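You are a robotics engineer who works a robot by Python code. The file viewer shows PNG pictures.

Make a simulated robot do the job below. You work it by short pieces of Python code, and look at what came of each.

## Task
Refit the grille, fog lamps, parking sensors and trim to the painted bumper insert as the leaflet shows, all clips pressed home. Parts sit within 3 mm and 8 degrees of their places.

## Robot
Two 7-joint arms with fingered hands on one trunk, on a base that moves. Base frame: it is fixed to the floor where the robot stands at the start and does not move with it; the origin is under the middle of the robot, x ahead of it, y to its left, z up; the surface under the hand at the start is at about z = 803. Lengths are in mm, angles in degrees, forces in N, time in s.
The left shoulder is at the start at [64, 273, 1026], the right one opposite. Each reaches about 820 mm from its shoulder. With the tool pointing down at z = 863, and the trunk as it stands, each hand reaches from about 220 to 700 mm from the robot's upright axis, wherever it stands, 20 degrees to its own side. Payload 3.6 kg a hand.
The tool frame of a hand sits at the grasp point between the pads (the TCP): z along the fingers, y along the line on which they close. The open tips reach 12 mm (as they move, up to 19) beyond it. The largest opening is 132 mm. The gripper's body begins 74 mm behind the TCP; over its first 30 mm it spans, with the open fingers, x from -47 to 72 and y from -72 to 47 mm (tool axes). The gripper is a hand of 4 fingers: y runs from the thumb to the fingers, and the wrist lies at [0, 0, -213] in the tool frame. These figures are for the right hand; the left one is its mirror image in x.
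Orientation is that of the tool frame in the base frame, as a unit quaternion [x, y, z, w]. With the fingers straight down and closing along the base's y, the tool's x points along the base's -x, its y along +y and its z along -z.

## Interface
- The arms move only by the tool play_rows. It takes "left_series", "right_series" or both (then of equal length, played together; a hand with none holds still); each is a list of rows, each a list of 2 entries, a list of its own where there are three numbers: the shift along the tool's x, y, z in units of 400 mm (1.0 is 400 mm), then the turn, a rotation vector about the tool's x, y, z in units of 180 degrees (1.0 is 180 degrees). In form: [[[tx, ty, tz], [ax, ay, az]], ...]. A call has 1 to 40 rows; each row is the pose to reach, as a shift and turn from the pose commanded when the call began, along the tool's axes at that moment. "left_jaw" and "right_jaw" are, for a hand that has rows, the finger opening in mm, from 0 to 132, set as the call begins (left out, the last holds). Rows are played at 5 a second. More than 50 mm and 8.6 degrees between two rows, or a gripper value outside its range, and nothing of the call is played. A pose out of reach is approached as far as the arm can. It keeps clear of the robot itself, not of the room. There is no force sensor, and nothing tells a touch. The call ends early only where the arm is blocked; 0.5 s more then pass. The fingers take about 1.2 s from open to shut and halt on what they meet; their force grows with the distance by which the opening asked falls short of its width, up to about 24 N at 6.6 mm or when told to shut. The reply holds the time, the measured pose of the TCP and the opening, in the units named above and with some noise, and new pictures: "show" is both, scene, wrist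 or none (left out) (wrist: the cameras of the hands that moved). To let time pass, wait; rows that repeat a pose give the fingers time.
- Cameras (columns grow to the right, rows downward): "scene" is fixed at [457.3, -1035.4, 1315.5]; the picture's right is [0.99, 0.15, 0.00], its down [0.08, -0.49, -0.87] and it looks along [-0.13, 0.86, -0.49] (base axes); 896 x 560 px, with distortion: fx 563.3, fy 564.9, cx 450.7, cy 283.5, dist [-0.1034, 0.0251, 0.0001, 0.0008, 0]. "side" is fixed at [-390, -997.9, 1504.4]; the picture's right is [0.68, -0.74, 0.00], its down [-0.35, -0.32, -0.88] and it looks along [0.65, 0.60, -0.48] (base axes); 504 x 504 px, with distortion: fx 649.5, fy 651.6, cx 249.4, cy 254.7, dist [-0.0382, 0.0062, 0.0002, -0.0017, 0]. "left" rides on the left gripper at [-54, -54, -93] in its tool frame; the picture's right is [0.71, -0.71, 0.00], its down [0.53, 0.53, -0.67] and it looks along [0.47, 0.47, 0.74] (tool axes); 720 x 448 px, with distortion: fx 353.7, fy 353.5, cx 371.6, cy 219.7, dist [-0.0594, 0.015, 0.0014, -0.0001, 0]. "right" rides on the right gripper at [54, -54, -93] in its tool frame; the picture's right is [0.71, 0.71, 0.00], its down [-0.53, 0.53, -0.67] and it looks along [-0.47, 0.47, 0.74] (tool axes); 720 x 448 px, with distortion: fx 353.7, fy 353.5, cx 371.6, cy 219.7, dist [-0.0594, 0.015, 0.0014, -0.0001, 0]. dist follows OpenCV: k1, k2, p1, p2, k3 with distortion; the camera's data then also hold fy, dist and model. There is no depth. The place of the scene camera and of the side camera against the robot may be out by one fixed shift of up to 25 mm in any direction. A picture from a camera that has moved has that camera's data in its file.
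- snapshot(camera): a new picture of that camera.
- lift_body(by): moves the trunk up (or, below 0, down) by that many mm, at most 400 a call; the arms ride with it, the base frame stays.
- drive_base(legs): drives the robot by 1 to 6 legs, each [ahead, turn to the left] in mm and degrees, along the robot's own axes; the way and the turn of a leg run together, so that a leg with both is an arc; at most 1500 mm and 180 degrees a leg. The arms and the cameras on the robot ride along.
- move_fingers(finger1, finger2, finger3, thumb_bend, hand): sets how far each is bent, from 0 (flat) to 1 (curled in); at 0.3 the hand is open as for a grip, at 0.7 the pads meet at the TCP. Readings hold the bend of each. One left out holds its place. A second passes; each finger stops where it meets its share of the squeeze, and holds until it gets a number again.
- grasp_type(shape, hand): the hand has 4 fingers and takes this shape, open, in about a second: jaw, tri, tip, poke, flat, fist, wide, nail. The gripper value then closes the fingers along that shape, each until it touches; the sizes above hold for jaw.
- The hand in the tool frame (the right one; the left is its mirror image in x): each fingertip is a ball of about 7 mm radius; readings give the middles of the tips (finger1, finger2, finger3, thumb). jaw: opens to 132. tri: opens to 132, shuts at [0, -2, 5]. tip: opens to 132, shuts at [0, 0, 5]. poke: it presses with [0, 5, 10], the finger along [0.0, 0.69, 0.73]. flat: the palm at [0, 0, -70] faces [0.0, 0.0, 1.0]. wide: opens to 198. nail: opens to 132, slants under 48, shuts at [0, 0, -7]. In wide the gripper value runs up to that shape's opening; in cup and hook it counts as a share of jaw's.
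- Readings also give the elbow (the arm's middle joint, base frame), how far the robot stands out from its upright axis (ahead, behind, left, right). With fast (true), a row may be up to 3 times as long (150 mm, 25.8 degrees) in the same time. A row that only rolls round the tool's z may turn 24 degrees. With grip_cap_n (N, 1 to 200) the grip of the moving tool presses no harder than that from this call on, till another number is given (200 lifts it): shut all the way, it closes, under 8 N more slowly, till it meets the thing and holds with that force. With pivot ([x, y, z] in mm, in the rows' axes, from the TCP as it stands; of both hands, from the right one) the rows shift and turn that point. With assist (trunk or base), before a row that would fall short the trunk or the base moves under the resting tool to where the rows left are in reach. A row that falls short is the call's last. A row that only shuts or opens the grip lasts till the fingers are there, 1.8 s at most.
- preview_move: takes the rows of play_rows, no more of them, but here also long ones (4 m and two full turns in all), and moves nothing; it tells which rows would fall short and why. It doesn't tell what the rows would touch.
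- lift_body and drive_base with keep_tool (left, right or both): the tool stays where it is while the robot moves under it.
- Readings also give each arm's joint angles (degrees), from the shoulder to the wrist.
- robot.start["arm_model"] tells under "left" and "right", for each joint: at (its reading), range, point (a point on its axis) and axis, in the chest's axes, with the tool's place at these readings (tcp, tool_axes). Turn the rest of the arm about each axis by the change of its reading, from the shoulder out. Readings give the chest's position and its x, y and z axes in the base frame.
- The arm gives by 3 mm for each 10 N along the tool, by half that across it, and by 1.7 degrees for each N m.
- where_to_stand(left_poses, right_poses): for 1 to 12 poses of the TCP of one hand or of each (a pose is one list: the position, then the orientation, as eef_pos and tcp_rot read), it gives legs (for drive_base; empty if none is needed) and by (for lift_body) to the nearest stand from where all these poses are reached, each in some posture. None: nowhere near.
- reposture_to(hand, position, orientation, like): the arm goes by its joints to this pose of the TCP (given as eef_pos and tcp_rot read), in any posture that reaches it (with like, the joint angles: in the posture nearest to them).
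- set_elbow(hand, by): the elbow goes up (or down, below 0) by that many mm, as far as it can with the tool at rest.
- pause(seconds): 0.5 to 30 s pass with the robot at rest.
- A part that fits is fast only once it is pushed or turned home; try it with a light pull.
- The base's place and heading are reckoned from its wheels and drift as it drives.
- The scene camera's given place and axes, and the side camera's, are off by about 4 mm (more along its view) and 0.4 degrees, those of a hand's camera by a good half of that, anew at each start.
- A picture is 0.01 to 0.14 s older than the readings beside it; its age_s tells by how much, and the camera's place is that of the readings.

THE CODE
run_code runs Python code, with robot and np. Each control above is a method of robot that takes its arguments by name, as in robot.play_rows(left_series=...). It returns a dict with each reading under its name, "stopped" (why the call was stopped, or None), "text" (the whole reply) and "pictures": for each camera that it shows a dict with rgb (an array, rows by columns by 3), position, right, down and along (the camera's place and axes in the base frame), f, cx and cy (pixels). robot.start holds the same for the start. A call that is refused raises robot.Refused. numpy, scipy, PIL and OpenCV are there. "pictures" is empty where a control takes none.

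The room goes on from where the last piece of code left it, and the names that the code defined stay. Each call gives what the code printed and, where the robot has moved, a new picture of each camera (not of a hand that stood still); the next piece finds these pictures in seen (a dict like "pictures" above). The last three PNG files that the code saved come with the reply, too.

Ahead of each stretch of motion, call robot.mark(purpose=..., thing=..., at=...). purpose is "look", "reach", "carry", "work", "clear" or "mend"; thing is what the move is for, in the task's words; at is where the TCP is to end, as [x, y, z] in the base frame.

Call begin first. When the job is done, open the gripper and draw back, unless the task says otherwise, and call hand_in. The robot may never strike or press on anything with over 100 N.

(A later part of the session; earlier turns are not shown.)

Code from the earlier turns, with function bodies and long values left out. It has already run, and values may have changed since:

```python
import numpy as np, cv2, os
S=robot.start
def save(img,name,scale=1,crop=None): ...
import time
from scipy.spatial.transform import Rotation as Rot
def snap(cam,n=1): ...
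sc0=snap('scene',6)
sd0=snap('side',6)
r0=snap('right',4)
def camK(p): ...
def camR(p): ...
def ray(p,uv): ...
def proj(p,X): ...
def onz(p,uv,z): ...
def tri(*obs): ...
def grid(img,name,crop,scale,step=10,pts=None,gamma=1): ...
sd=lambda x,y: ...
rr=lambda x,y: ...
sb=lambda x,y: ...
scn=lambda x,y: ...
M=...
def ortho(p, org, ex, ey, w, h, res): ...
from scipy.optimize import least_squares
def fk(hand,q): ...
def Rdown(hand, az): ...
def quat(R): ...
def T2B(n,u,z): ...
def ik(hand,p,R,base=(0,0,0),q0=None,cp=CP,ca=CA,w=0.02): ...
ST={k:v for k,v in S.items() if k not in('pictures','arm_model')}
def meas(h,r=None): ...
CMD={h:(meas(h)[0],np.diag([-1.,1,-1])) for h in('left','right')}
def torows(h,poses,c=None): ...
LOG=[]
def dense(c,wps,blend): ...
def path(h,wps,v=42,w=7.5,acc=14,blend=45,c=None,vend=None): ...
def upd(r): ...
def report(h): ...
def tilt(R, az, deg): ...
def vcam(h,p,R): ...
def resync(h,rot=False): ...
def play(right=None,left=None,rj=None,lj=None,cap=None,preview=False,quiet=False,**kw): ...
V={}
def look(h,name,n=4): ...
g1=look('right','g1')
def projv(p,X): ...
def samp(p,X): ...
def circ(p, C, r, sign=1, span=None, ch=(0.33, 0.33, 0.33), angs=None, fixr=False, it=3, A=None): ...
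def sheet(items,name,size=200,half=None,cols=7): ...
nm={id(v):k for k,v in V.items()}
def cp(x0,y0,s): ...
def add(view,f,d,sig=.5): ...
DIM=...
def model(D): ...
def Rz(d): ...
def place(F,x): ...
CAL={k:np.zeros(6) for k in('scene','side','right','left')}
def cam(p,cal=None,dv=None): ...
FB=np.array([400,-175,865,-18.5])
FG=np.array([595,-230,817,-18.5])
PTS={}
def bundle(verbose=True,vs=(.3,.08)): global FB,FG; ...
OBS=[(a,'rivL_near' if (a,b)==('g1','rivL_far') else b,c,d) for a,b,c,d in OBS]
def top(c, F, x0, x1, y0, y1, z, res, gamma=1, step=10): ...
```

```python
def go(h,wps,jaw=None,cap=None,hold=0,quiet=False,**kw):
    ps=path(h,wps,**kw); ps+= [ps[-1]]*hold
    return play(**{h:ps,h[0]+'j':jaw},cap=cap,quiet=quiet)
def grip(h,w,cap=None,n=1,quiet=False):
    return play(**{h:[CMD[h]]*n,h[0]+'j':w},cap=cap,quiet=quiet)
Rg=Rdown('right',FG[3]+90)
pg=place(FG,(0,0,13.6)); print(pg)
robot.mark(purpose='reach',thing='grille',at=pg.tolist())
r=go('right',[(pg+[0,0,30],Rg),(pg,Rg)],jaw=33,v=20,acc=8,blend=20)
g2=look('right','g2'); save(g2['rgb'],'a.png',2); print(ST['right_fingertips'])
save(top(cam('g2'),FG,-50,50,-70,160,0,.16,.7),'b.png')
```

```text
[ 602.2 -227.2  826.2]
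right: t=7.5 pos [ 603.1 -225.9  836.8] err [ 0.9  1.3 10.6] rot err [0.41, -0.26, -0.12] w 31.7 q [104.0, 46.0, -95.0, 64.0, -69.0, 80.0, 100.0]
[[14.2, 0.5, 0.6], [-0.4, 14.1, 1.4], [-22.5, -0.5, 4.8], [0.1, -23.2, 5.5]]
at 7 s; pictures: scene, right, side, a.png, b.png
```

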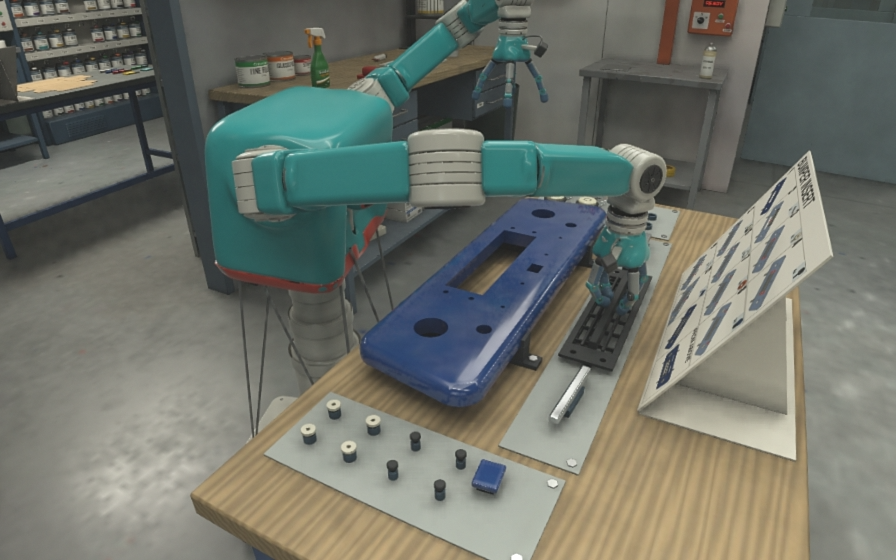

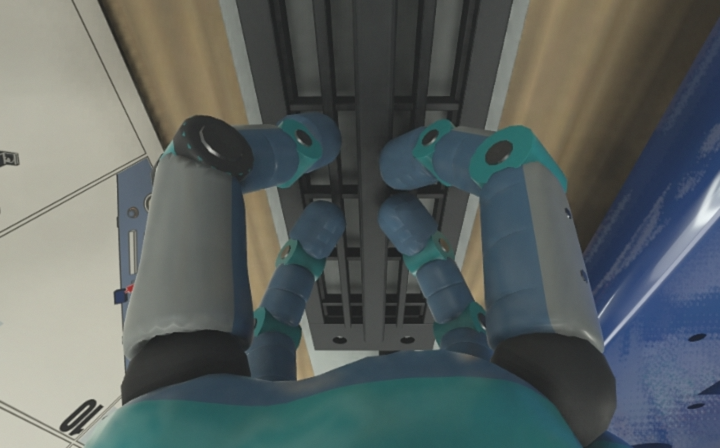

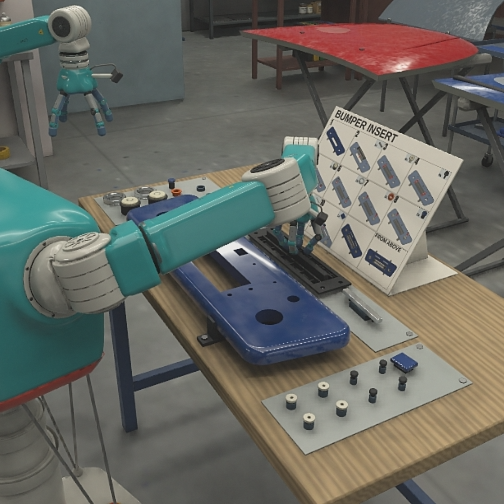

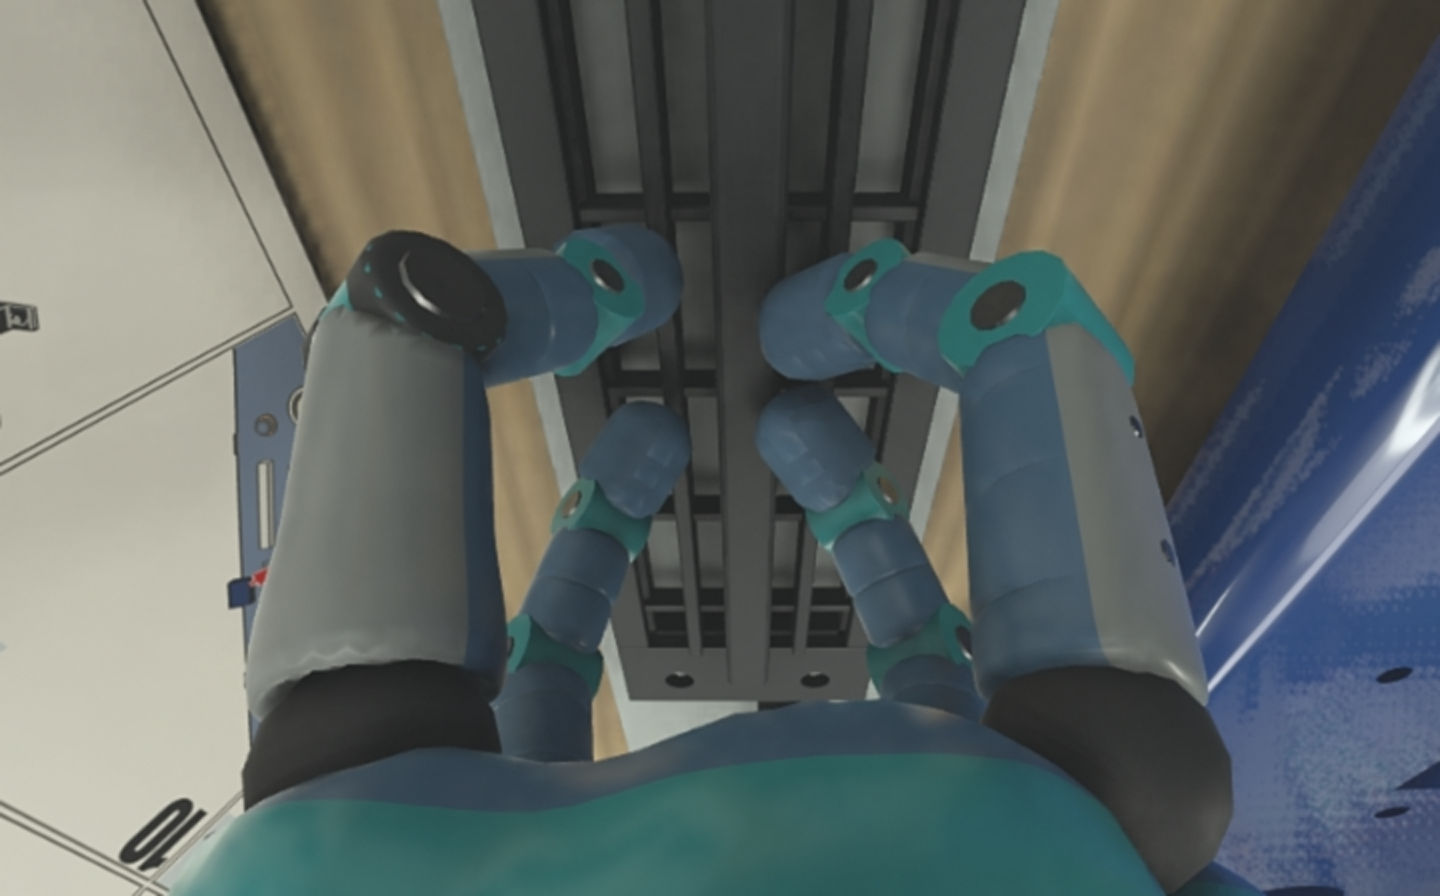

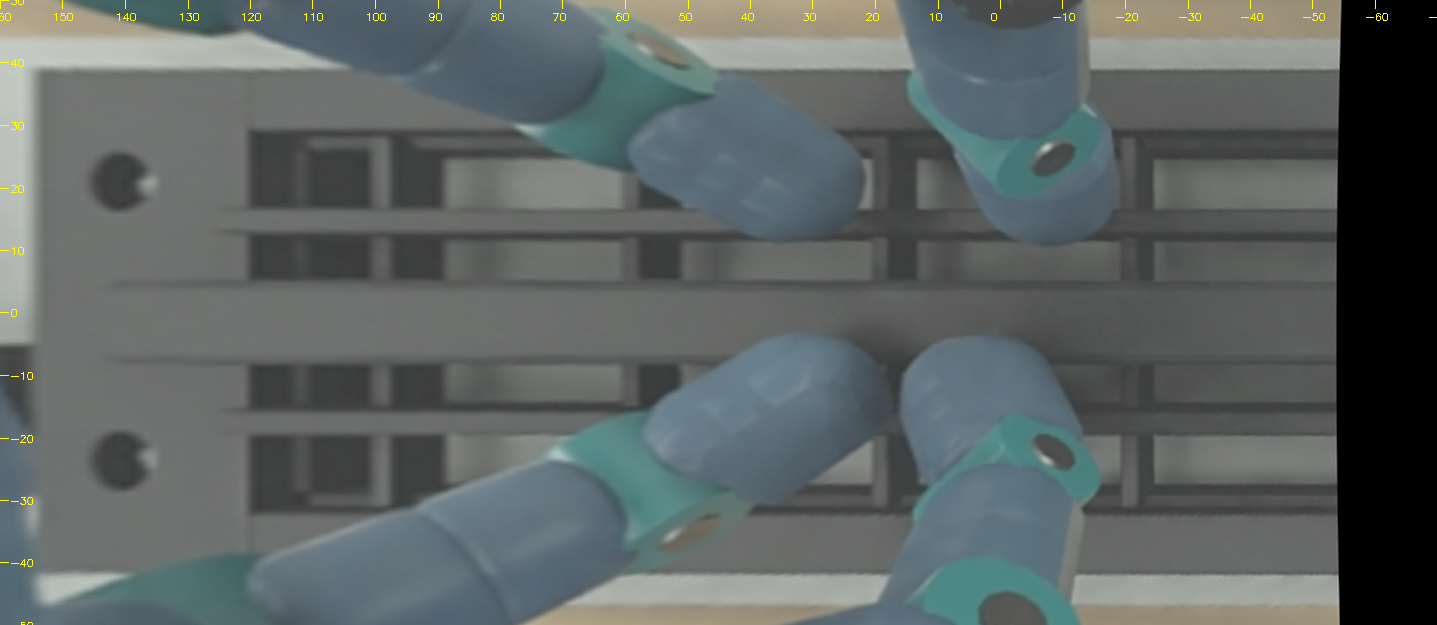

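```python
print(LOG[-1]['text'])
def drawtips(v,r=7,scale=4,crop=(260,70,480,300),gamma=.7):
    c=cam(v);p,R=c['pose'];pts=[]
    for t in c['tips']:
        X=p+R@t; d=X-c['position'];d/=np.linalg.norm(d);a=np.cross(d,[1,0,0]);a/=np.linalg.norm(a);b=np.cross(d,a)
        pts+=list(projv(c,[X+r*(np.cos(q)*a+np.sin(q)*b) for q in np.arange(0,6.28,.15)]+[X]))
    return pts
grid(g2['rgb'],'a.png',(260,70,480,300),5,pts=drawtips('g2'),gamma=.7)
grid(g1['rgb'],'b.png',(220,50,520,300),4,pts=drawtips('g1'),gamma=.7)
s1_=look('scene','sc1',4) if False else snap('scene',4); s2_=snap('side',4)
save(np.hstack([cv2.resize(s1_['rgb'][230:350,560:680],None,fx=6,fy=6,interpolation=cv2.INTER_CUBIC),cv2.resize(s2_['rgb'][200:290,255:345],None,fx=8,fy=8,interpolation=cv2.INTER_CUBIC)]),'c.png')
```

```text
t: 7.5
left_eef_pos: [396.5, 230.4, 1061.0]
left_tcp_rot: [0.001, 1.0, 0.0, 0.0]
left_width: 131.9
left_shape: jaw
left_bend: [0.3, 0.3, 0.3, 0.3]
left_fingertips: [[-73.1, -0.4, 5.1], [0.2, 73.3, 5.2], [73.2, 0.1, 4.8], [0.5, -72.9, 5.1]]
left_joint angles: [122.4, 71.2, -75.5, 103.2, -55.1, 104.7, -26.5]
left_elbow: [252.6, 462.8, 1186.1]
right_eef_pos: [603.1, -225.9, 836.8]
right_tcp_rot: [-0.225, 0.974, 0.003, 0.003]
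right_width: 31.7
right_shape: jaw
right_bend: [0.68, 0.68, 0.6, 0.6]
right_fingertips: [[14.2, 0.5, 0.6], [-0.4, 14.1, 1.4], [-22.5, -0.5, 4.8], [0.1, -23.2, 5.5]]
right_joint angles: [103.6, 45.9, -95.4, 64.1, -69.4, 80.5, 100.1]
right_elbow: [356.4, -375.2, 1085.4]
right joints allow a turn about the tool's z of: [70.0, -270.0]
trunk travel left (down, up): [-275.0, 401.0]
robot x, y, heading: [-0.9, 3.6, -0.1]
stands out: [658.0, 261.0, 532.0, 451.0]
chest position: [22.8, -0.3, 998.4]
chest axes: [[0.9936, 0.0, -0.113], [-0.0001, 1.0, -0.0005], [0.113, 0.0005, 0.9936]]
at 7 s; pictures: a.png, b.png, c.png
```

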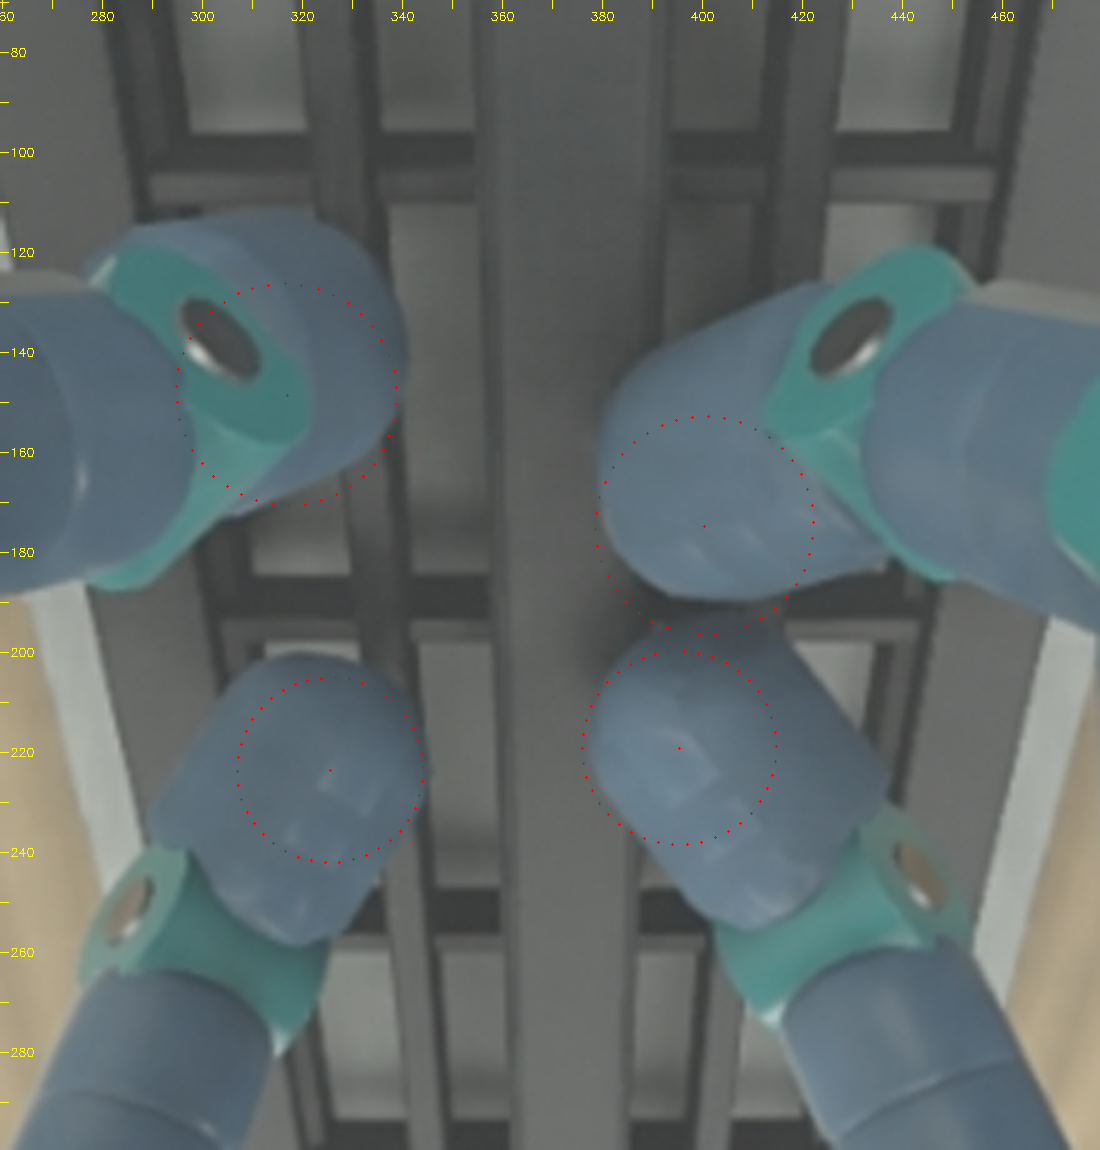

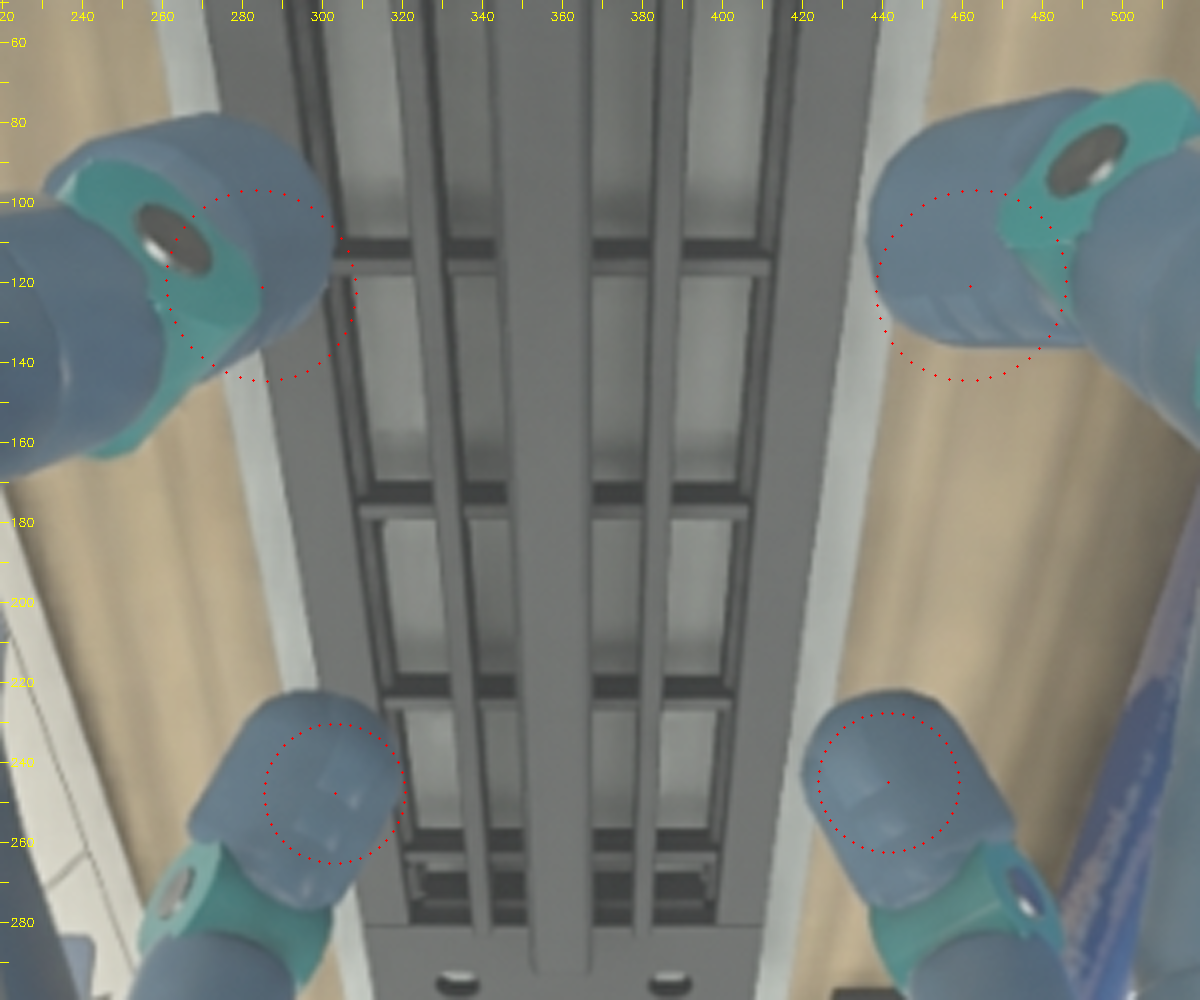

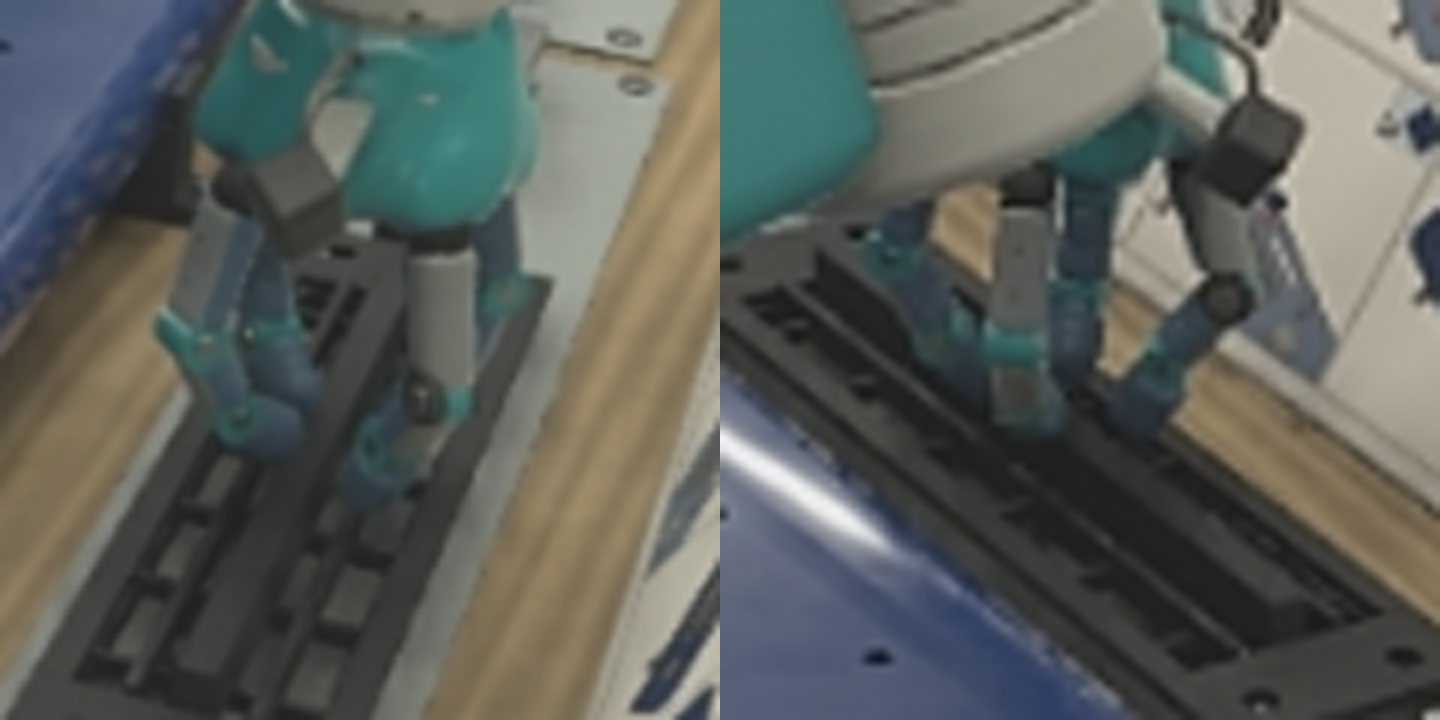

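```python
TIPOBS=[]
def tipfit(v,idx,angs,shift,r=7):
    c=cam(v);p,R=c['pose'];X=p+R@c['tips'][idx];d=X-c['position'];d/=np.linalg.norm(d)
    a=c['right']-d*(d@c['right']);a/=np.linalg.norm(a);b=np.cross(d,a)
    A=np.array([a,b,d]).T
    C,r_=circ(c,X+a*shift[0]+b*shift[1],r,sign=0,ch=(-1,0,1),angs=angs,fixr=True,A=A,span=1.8)
    return c,C,np.round(A.T@(C-X),2),circ.pts.copy()
def tip_angles(h,i):
    # picture angles (0 right, 90 down) of each pad's free outline
    if h=='right': return {0:np.arange(100,200,4),3:np.arange(-20,60,4),1:np.arange(160,280,4),2:np.arange(-100,20,4)}[i]
    return {3:np.arange(120,200,4),0:np.arange(-20,80,4),2:np.arange(160,280,4),1:np.arange(-100,20,4)}[i]
ims=[]
for v,ids in (('g1',(0,1,2,3)),('g2',(0,1,2,3)),('r0',(1,2)),('v1',(1,2)),('l0',(1,2))):
    for i in ids:
        h=V[v]['hand']
        c,C,d,pts=tipfit(v,i,tip_angles(h,i),(-1.2,-2.6) if h=='right' else (0,0)); print(v,i,d,round(circ.res,2))
        uv=projv(c,C)[0]; x0,y0=int(uv[0])-40,int(uv[1])-40
        ims.append(grid(c['rgb'],'t.png',(x0,y0,x0+80,y0+80),3,step=0,pts=projv(c,pts),gamma=.7))
        TIPOBS.append((v,i,uv))
save(np.vstack([np.hstack(ims[:5]),np.hstack(ims[5:10]),np.hstack(ims[10:]+[ims[0]*0])]),'a.png'); os.remove('t.png')
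```

```text
g1 0 [-0.7 -2.8  0. ] 0.03
g1 1 [-1.2 -1.9  0. ] 0.09
g1 2 [-0.9 -3.  -0. ] 0.07
g1 3 [-1.5 -3.3  0. ] 0.04
g2 0 [ 0.2 -2.4  0. ] 0.05
g2 1 [ 0.9 -1.7  0. ] 0.11
g2 2 [-0.  -1.3 -0. ] 0.09
g2 3 [ 0.6 -1.9  0. ] 0.05
Traceback (most recent call last):
  File "code19", line 17, in <module>
    c,C,d,pts=tipfit(v,i,tip_angles(h,i),(-1.2,-2.6) if h=='right' else (0,0)); print(v,i,d,round(circ.res,2))
              ~~~~~~^^^^^^^^^^^^^^^^^^^^^^^^^^^^^^^^^^^^^^^^^^^^^^^^^^^^^^^^^^
  File "code19", line 4, in tipfit
    c=cam(v);p,R=c['pose'];X=p+R@c['tips'][idx];d=X-c['position'];d/=np.linalg.norm(d)
                                 ~^^^^^^^^
KeyError: 'tips'
at 7 s; pictures: t.png
```

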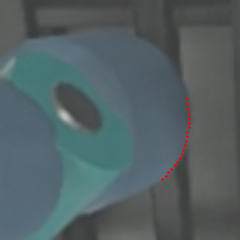

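```python
for k in('r0','v1'):V[k]['tips']=np.array(S['right_fingertips'])
V['l0']['tips']=np.array(S['left_fingertips'])
def orthn(Q): u,s,vt=np.linalg.svd(Q); return u@vt
def mount_stats(h):
    T=[];Q=[]
    for k,p in V.items():
        if p.get('hand')==h:
            a,R=p['pose'];T.append(R.T@(p['position']-a));Q.append(R.T@camR(p))
    return np.array(T),orthn(np.mean(Q,0))
T_,Q_=mount_stats('right');print(T_,Q_.round(4).tolist())
Q=orthn(np.array([[.7071,-.5268,-.4717],[.7071,.5268,.4717],[0,-.6671,.745]]))
MOUNT={'right':(np.array([53.6,-53.6,-93.4]),Q),'left':(np.array([-53.6,-53.6,-93.4]),np.diag([-1,1,1])@Q@np.diag([-1,1,1]))}
def toolpose(p):   # tool pose from the picture's own camera data
    if isinstance(p,str):p=V[p]
    t,Q=MOUNT[p['hand']];R=camR(p)@Q.T;return p['position']-R@t,R
def tipfit(v,idx,angs,shift,r=7):
    c=cam(v);p,R=toolpose(v);X=p+R@c['tips'][idx];d=X-c['position'];d/=np.linalg.norm(d)
    a=c['right']-d*(d@c['right']);a/=np.linalg.norm(a);b=np.cross(d,a)
    A=np.array([a,b,d]).T
    C,r_=circ(c,X+a*shift[0]+b*shift[1],r,sign=0,ch=(-1,0,1),angs=angs,fixr=True,A=A,span=1.8)
    return c,C,np.round(A.T@(C-X),2),circ.pts.copy()
ims=[];TIPOBS=[]
for v,ids in (('g1',(0,1,2,3)),('g2',(0,1,2,3)),('r0',(1,2)),('v1',(1,2)),('l0',(1,2))):
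    for i in ids:
        h=V[v]['hand']
        ang=tip_angles(h,i) if h=='right' or i==0 else {2:np.arange(160,280,4),1:np.arange(-100,20,4)}[i]
        c,C,d,pts=tipfit(v,i,ang,(-.7,-2.4) if h=='right' else (0,1)); print(v,i,d,round(circ.res,2))
        uv=projv(c,C)[0]; x0,y0=int(uv[0])-40,int(uv[1])-40
        ims.append(grid(c['rgb'],'t.png',(x0,y0,x0+80,y0+80),3,step=0,pts=projv(c,pts),gamma=.7))
        TIPOBS.append((v,i,uv))
save(np.vstack([np.hstack(ims[:5]),np.hstack(ims[5:10]),np.hstack(ims[10:]+[ims[0]*0])]),'a.png'); os.remove('t.png')
grid(g2['rgb'],'b.png',(290,280,470,370),7,gamma=.7)
for k in('r0','v1','g1','g2'):print(k,toolpose(k)[0],V[k]['pose'][0])
```

```text
[[ 54.  -53.  -93.5]
 [ 53.7 -53.  -94.4]
 [ 53.1 -53.9 -93.5]
 [ 54.2 -52.6 -93.1]] [[0.7074, -0.5262, -0.4719], [0.7068, 0.5266, 0.4724], [-0.0001, -0.6677, 0.7445]]
g1 0 [-0.2 -2.8  0. ] 0.03
g1 1 [-0.7 -1.9 -0. ] 0.09
g1 2 [-0.5 -2.9 -0. ] 0.07
g1 3 [-1.1 -3.3  0. ] 0.05
g2 0 [-0.8 -2.7 -0. ] 0.05
g2 1 [-0.2 -1.9 -0. ] 0.13
g2 2 [-1.1 -1.6  0. ] 0.09
g2 3 [-0.5 -2.2 -0. ] 0.05
r0 1 [-1.1 -1.6  0. ] 0.08
r0 2 [-1.3 -1.  -0. ] 0.1
v1 1 [-0.6 -1.9  0. ] 0.11
v1 2 [-1.5 -1.1  0. ] 0.11
l0 1 [0.6 0.8 0. ] 0.12
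l0 2 [ 2.2  0.1 -0. ] 0.12
r0 [ 375.8 -303.6 1139.3] [ 376.1 -304.5 1139. ]
v1 [ 587.8 -289.3 1058.1] [ 587.9 -289.9 1057. ]
g1 [ 585.8 -253.2  894.2] [ 585.4 -253.1  894.2]
g2 [ 602.3 -225.1  836.7] [ 603.1 -225.9  836.8]
at 7 s; pictures: a.png, b.png
```

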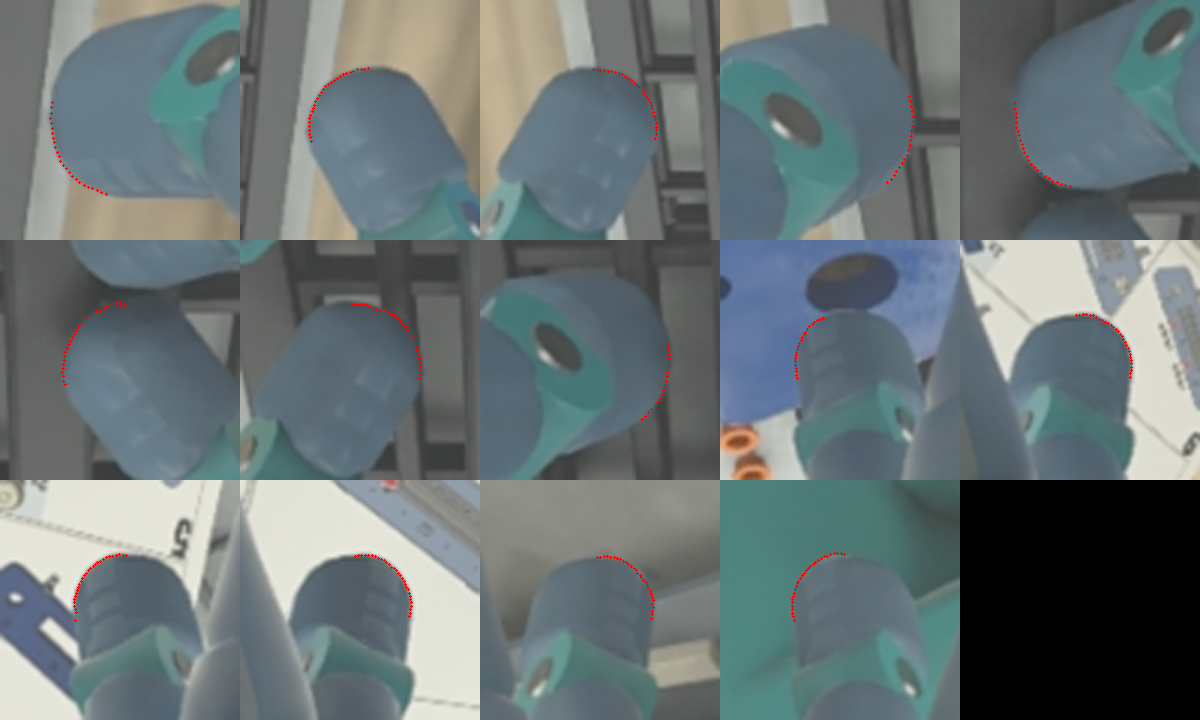

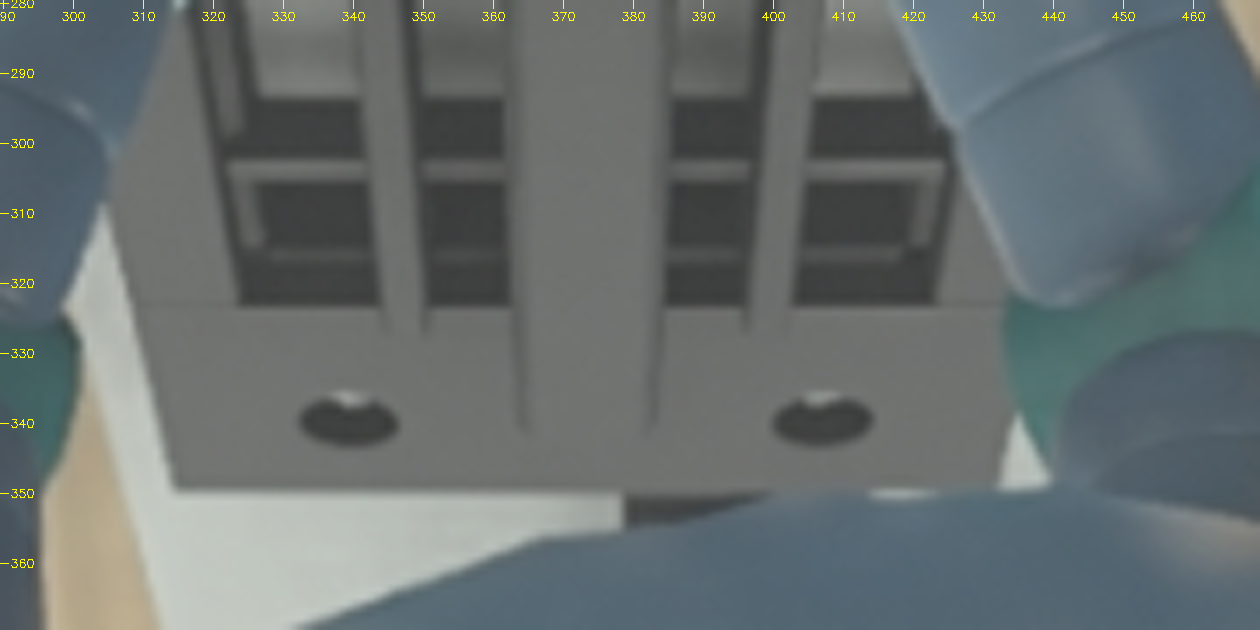

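```python
def bundle(verbose=True,vs=(.3,.08),show=None):
    global FB,FG
    B,G=model(DIM); views=sorted({o[0] for o in OBS}); hv=[v for v in views if V[v]['hand'] in('left','right')]
    free=sorted({o[1] for o in OBS if o[1] not in B and o[1] not in G})
    for k in free:
        if k not in PTS: PTS[k]=tri(*[(cam(o[0]),o[2]) for o in OBS if o[1]==k])[0]
    dk=list(DIM);ck=list(CAL)
    x0=np.r_[FB,FG,[DIM[k] for k in dk],np.concatenate([CAL[k] for k in ck]),np.zeros(6*len(hv)),np.concatenate([PTS[k] for k in free])]
    TX=[]
    for v,i,uv in TIPOBS:
        p,R=toolpose(v);X=p+R@V[v]['tips'][i];TX.append((v,X,uv,.9*354/np.linalg.norm(X-V[v]['position'])))
    def un(x):
        i=8+len(dk);D=dict(zip(dk,x[8:i]));C={k:x[i+6*j:i+6*j+6] for j,k in enumerate(ck)};i+=24
        dv={k:x[i+6*j:i+6*j+6] for j,k in enumerate(hv)};i+=6*len(hv)
        Pp={k:x[i+3*j:i+3*j+3] for j,k in enumerate(free)};B,G=model(D)
        Pp.update(zip(B,place(x[:4],list(B.values()))));Pp.update(zip(G,place(x[4:8],list(G.values()))))
        return D,C,dv,Pp
    byv={v:[o for o in OBS if o[0]==v] for v in views}; tv={v:[t for t in TX if t[0]==v] for v in {t[0] for t in TX}}
    def f(x,det=False):
        D,C,dv,Pp=un(x);res=[]
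        for v in views:
            c=cam(v,C,dv.get(v));e=projv(c,[Pp[o[1]] for o in byv[v]])-[o[2] for o in byv[v]]
            res.append((e/np.array([o[3] for o in byv[v]])[:,None]).ravel())
            if det and (show is None or v in show): print(v,'rms %.2f'%np.sqrt((e**2).mean()),[(o[1],np.round(q,1).tolist()) for o,q in zip(byv[v],e) if np.linalg.norm(q)>3*o[3]], np.round(dv[v],2).tolist() if v in dv else '')
        for v,ts in tv.items(): res.append(((projv(cam(v,C),[t[1] for t in ts])-[t[2] for t in ts])/np.array([t[3] for t in ts])[:,None]).ravel())
        a=camR(sc0)@C['scene'][:3];b=camR(sd0)@C['side'][:3]
        res+=[(a+b)/2/15,(a-b)/5,C['scene'][3:]/.3,C['side'][3:]/.3]+[C[h]/np.r_[[2.]*3,[.25]*3] for h in('left','right')]+[d/np.r_[[vs[0]]*3,[vs[1]]*3] for d in dv.values()]
        return np.concatenate(res)
    s=least_squares(f,x0,loss='soft_l1',f_scale=2,x_scale='jac',ftol=1e-5,max_nfev=15)
    D,C,dv,Pp=un(s.x);DIM.update(D);CAL.update(C);PTS.update(Pp);FB=s.x[:4];FG=s.x[4:8]
    for k,d in dv.items(): V[k]['dv']=d
    if verbose:
        f(s.x,True);sg=np.sqrt(np.diag(np.linalg.inv(s.jac.T@s.jac+1e-9*np.eye(len(x0)))))
        print('FB',np.round(FB,2).tolist(),np.round(sg[:4],2).tolist());print('FG',np.round(FG,2).tolist(),np.round(sg[4:8],2).tolist())
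        print({k:round(float(v),1) for k,v in DIM.items()});i=8+len(dk)
        for j,k in enumerate(ck):print(k,np.round(CAL[k],2).tolist(),np.round(sg[i+6*j:i+6*j+6],2).tolist())
def addcirc(v,keys,rads,sig=.3,ch=(0,0,1),uv=None,pre=''):
    c=cam(v);it=[]
    for j,k in enumerate(keys):
        X=PTS[k] if uv is None else onz(c,uv[j],PTS[k][2])
        C,r_=circ(c,X,rads[j] if np.ndim(rads) else rads,ch=ch); OBS.append((v,pre+k,projv(c,C)[0],sig)); it.append((c,C,r_,f'{v} {k} {r_:.1f}'))
    return it
c=cam('g2');print({k:projv(c,PTS[k])[0] for k in('trimL1','trimL2','sensL','rivL_far')})
it=addcirc('g2',['g_Ln','g_Lf'],4.5,ch=(.33,.33,.33),uv=[(407,339.6),(339.3,339.7)])
add('g2',cp(290,280,7),dict(gcLf=(174,490),gcLn=(997,488),barLf=(527,436),barLn=(650,436)))
it+=addcirc('g2',['trimL1','trimL2'],3,uv=[rr(1394,675),rr(1392,812)])
OBS=[o for o in OBS if not(o[0]=='sc0' and o[1].startswith('barL'))]
t0=time.time();bundle();print(time.time()-t0)
sheet(it,'a.png',cols=4)
```

```text
{'trimL1': array([691.9, 335. ]), 'trimL2': array([605.9, 406.3]), 'sensL': array([562.6, 441.4]), 'rivL_far': array([692.2, 404.1])}
g1 rms 0.18 [] [0.25, 0.24, -0.4, -0.07, 0.08, -0.05]
g2 rms 21.23 [('trimL2', [-84.9, 1.7])] [-0.33, -0.22, 0.2, 0.02, -0.09, 0.12]
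l0 rms 0.14 [] [0.01, 0.02, 0.01, -0.01, 0.0, 0.0]
r0 rms 0.29 [] [0.06, 0.01, 0.09, 0.02, 0.01, -0.06]
sc0 rms 0.26 [] 
sd0 rms 0.27 [] 
v1 rms 0.67 [] [0.0, -0.05, 0.02, 0.02, 0.01, 0.02]
FB [403.45, -157.92, 858.7, -18.66] [0.53, 0.69, 0.7, 0.12]
FG [601.71, -224.81, 814.17, -18.72] [0.55, 0.71, 0.83, 0.13]
{'fog': 235.0, 'sa': 73.9, 'sb': 204.9, 'ta': 74.0, 't1': 58.2, 't2': 137.4, 'ra': 22.0, 'rb': 138.0, 'oa': 32.7, 'ob': 120.5, 'wa': 73.8, 'wh': 10.4, 'wb': 14.1, 'ga': 39.8, 'gb': 151.6, 'bw': 5.3, 'bl': 118.0, 'bh': 12.0, 'fa': 5.8}
scene [7.1, 9.4, 12.46, 0.02, -0.02, -0.01] [2.12, 1.17, 1.94, 0.07, 0.13, 0.11]
side [1.51, 7.15, 10.34, -0.04, 0.05, -0.33] [2.91, 2.25, 2.9, 0.1, 0.12, 0.14]
right [0.52, 2.5, 1.2, -0.15, 0.15, 0.03] [0.37, 0.35, 0.79, 0.09, 0.1, 0.12]
left [-1.23, -0.34, 1.82, -0.06, -0.03, 0.08] [0.9, 0.86, 1.31, 0.2, 0.24, 0.23]
3.238708734512329
at 7 s; pictures: a.png
```

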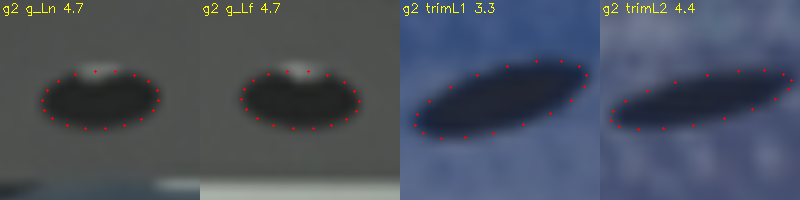

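```python
OBS=[(a,'rivL_far' if (a,b)==('g2','trimL2') else b,c,d) for a,b,c,d in OBS]
bundle(show=['g1','g2'])
BIAS={'right':np.array([.9,.45,-.8]),'left':np.zeros(3)}
Rg=Rdown('right',FG[3]+90)
pg=place(FG,(0,0,15.0))-BIAS['right']; print(pg)
robot.mark(purpose='mend',thing='grille',at=pg.tolist())
ps=[(pg+[0,0,dz],Rg) for dz in (8,14,15,13,8,3.5,1,0)]
r=play(ps,rj=48)
g3=look('right','g3'); save(g3['rgb'],'a.png',2); print(ST['right_fingertips'],toolpose('g3')[0])
```

```text
g1 rms 0.15 [] [0.4, 0.33, -0.18, -0.07, 0.07, -0.03]
g2 rms 0.23 [] [-0.44, -0.28, 0.11, 0.02, -0.04, 0.02]
FB [403.59, -157.83, 858.84, -18.75] [0.53, 0.67, 0.69, 0.12]
FG [601.45, -224.96, 814.28, -18.75] [0.55, 0.69, 0.82, 0.13]
{'fog': 235.0, 'sa': 73.8, 'sb': 204.9, 'ta': 74.0, 't1': 57.9, 't2': 138.0, 'ra': 22.0, 'rb': 138.0, 'oa': 32.7, 'ob': 120.5, 'wa': 73.8, 'wh': 10.3, 'wb': 14.1, 'ga': 39.7, 'gb': 151.6, 'bw': 5.3, 'bl': 118.0, 'bh': 12.0, 'fa': 5.8}
scene [6.05, 9.67, 13.24, 0.05, 0.04, 0.04] [2.09, 1.17, 1.92, 0.07, 0.13, 0.11]
side [0.63, 7.02, 11.17, -0.04, 0.09, -0.28] [2.89, 2.25, 2.87, 0.1, 0.12, 0.14]
right [0.44, 2.54, 1.27, -0.13, 0.18, 0.06] [0.37, 0.34, 0.79, 0.09, 0.1, 0.11]
left [-1.23, -0.33, 1.78, -0.05, -0.03, 0.07] [0.9, 0.86, 1.31, 0.2, 0.24, 0.23]
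[ 600.5 -225.4  830.1]
right: t=9.4 pos [ 600.7 -224.6  829. ] err [ 0.2  0.8 -1.1] rot err [0.17, 0.28, -0.24] w 48.2 q [103.0, 46.0, -96.0, 65.0, -70.0, 80.0, 101.0]
[[31.6, 0.6, 5.1], [0.1, 30.8, 4.5], [-31.4, -0.2, 4.4], [0.3, -31.8, 4.2]] [ 600.8 -225.1  829.3]
at 9 s; pictures: scene, right, side, a.png
```

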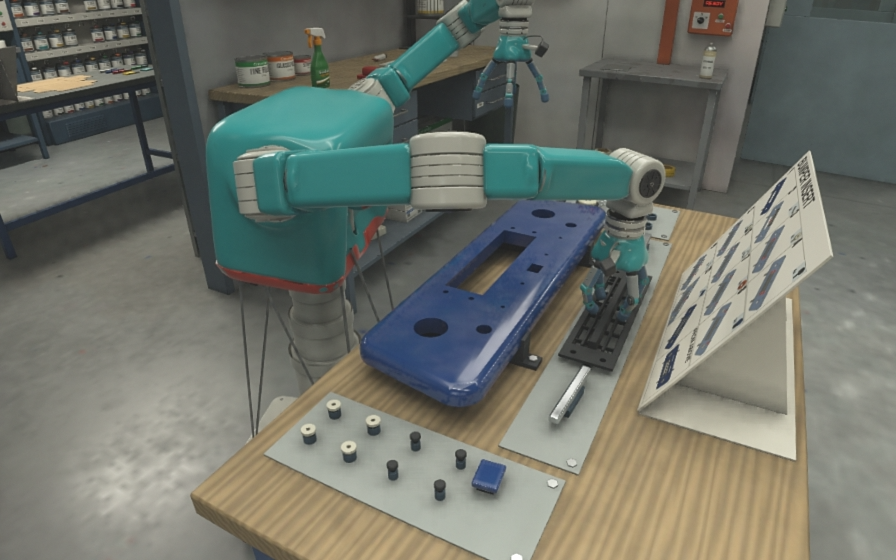

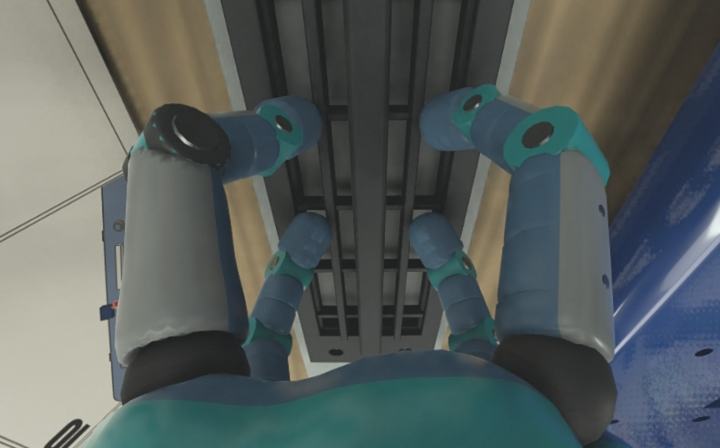

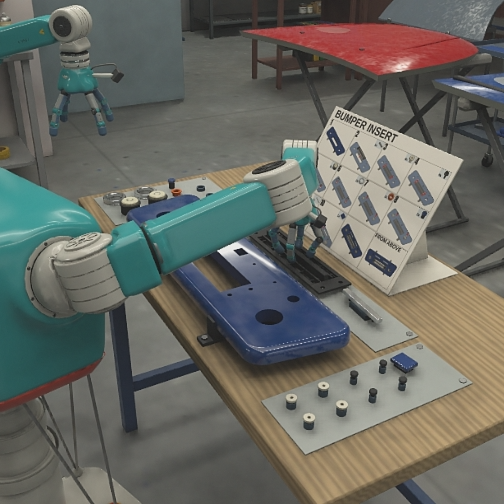

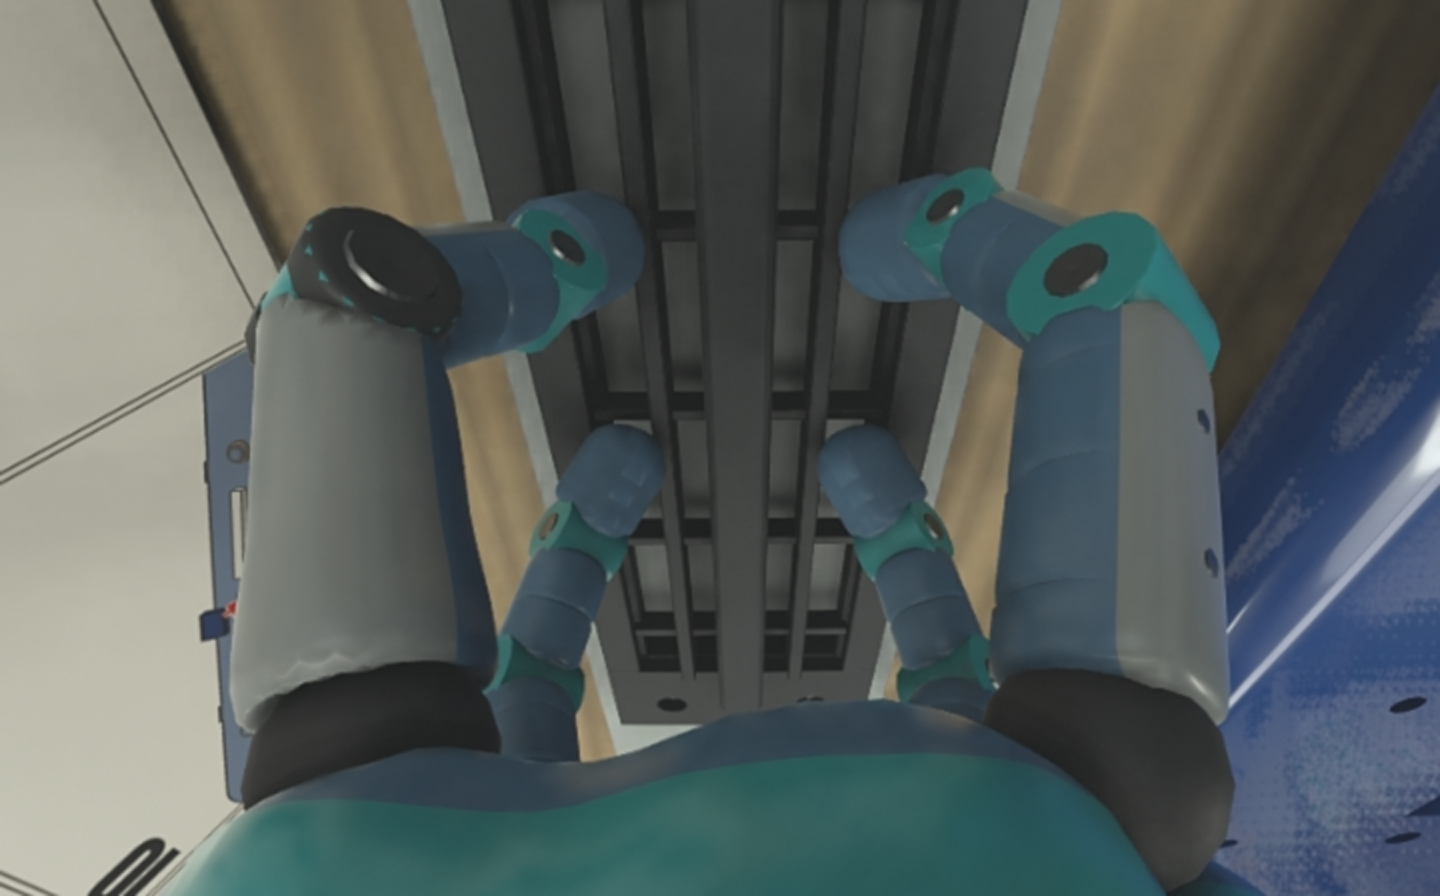

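```python
robot.mark(purpose='reach',thing='grille',at=pg.tolist())
r=grip('right',0,cap=14)
g4=look('right','g4'); save(g4['rgb'],'a.png',2); print(ST['right_fingertips'],toolpose('g4')[0])
```

```text
right: t=10.7 pos [ 600.8 -224.5  829.4] err [ 0.3  0.9 -0.7] rot err [0.28, 0.3, -0.24] w 41.2 q [103.0, 46.0, -96.0, 65.0, -70.0, 80.0, 101.0]
[[28.6, 0.2, 5.4], [0.7, 29.3, 6.1], [-29.5, -0.5, 6.7], [-0.1, -26.6, 5.2]] [ 600.9 -225.   829.9]
at 11 s; pictures: scene, right, side, a.png
```

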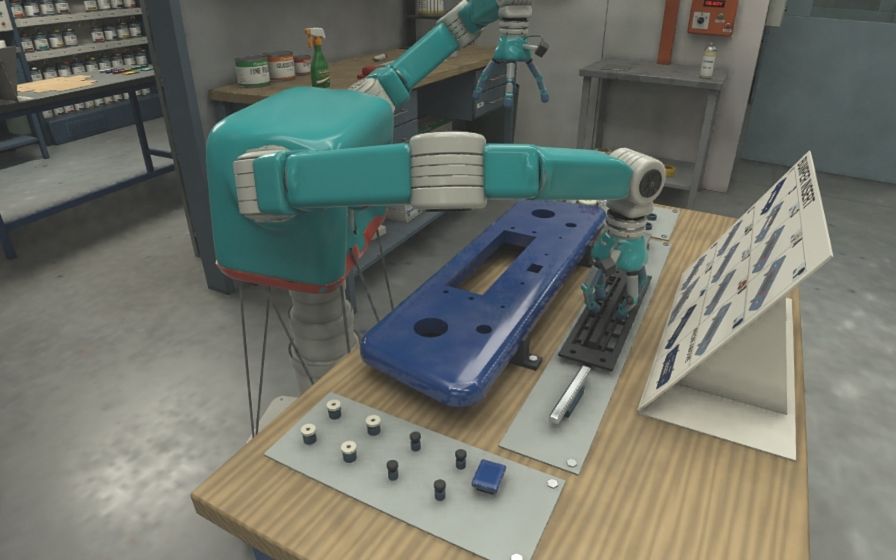

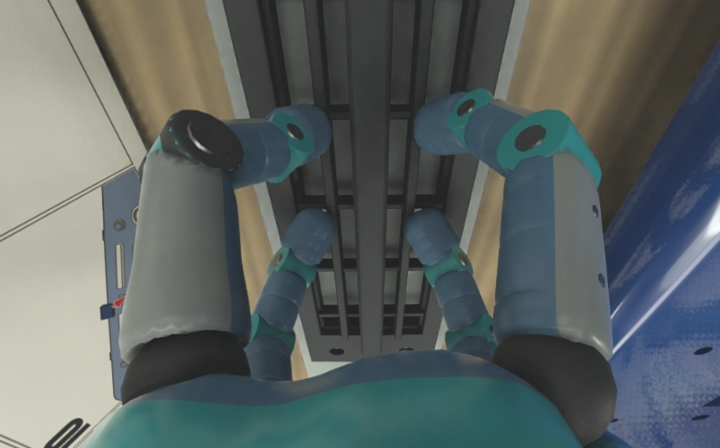

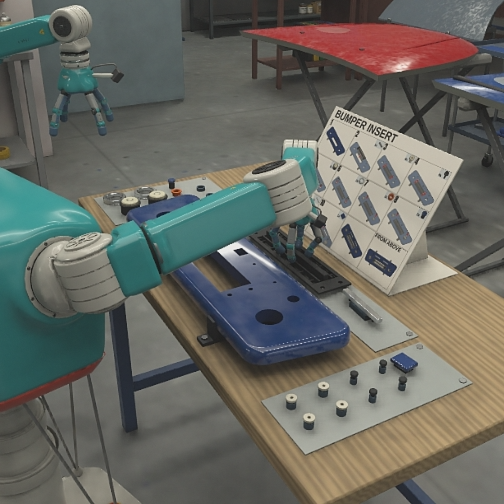

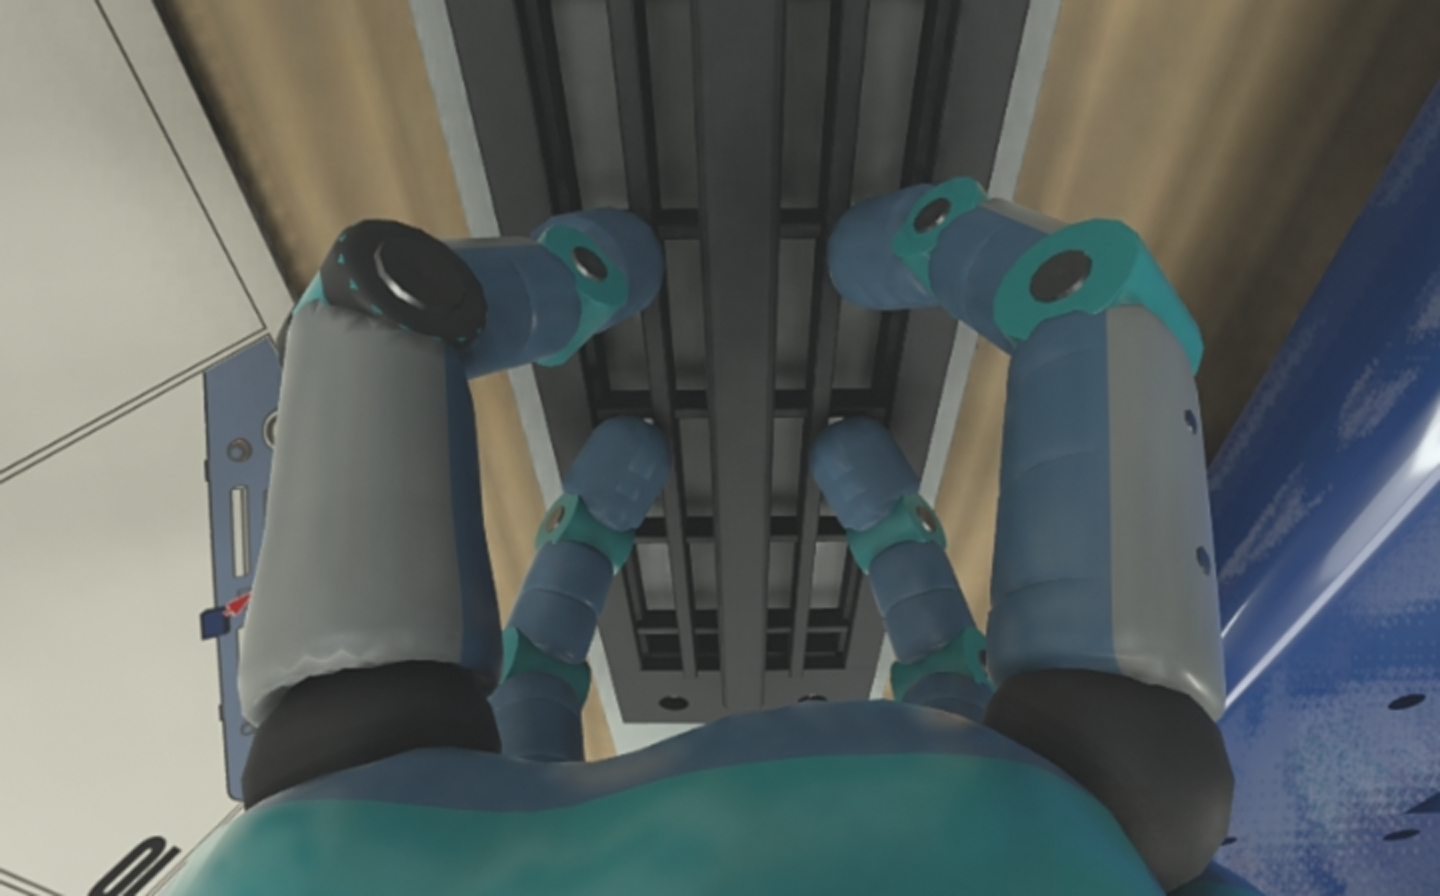

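```python
robot.mark(purpose='reach',thing='grille',at=(pg+[0,0,2]).tolist())
r=play([(pg+[0,0,dz],Rg) for dz in (1.2,2,2,2)],rj=0)
g5=look('right','g5'); save(g5['rgb'],'a.png',2); print(ST['right_fingertips'],toolpose('g5')[0])
```

```text
right: t=12.2 pos [ 601.3 -225.6  830.5] err [ 0.8 -0.2 -1.6] rot err [0.15, 0.39, -0.24] w 41.2 q [103.0, 46.0, -96.0, 65.0, -70.0, 80.0, 101.0]
[[28.6, 0.2, 5.4], [0.7, 29.3, 6.1], [-29.5, -0.5, 6.7], [-0.4, -27.3, 4.6]] [ 601.4 -225.7  830.3]
at 12 s; pictures: scene, side, a.png
```

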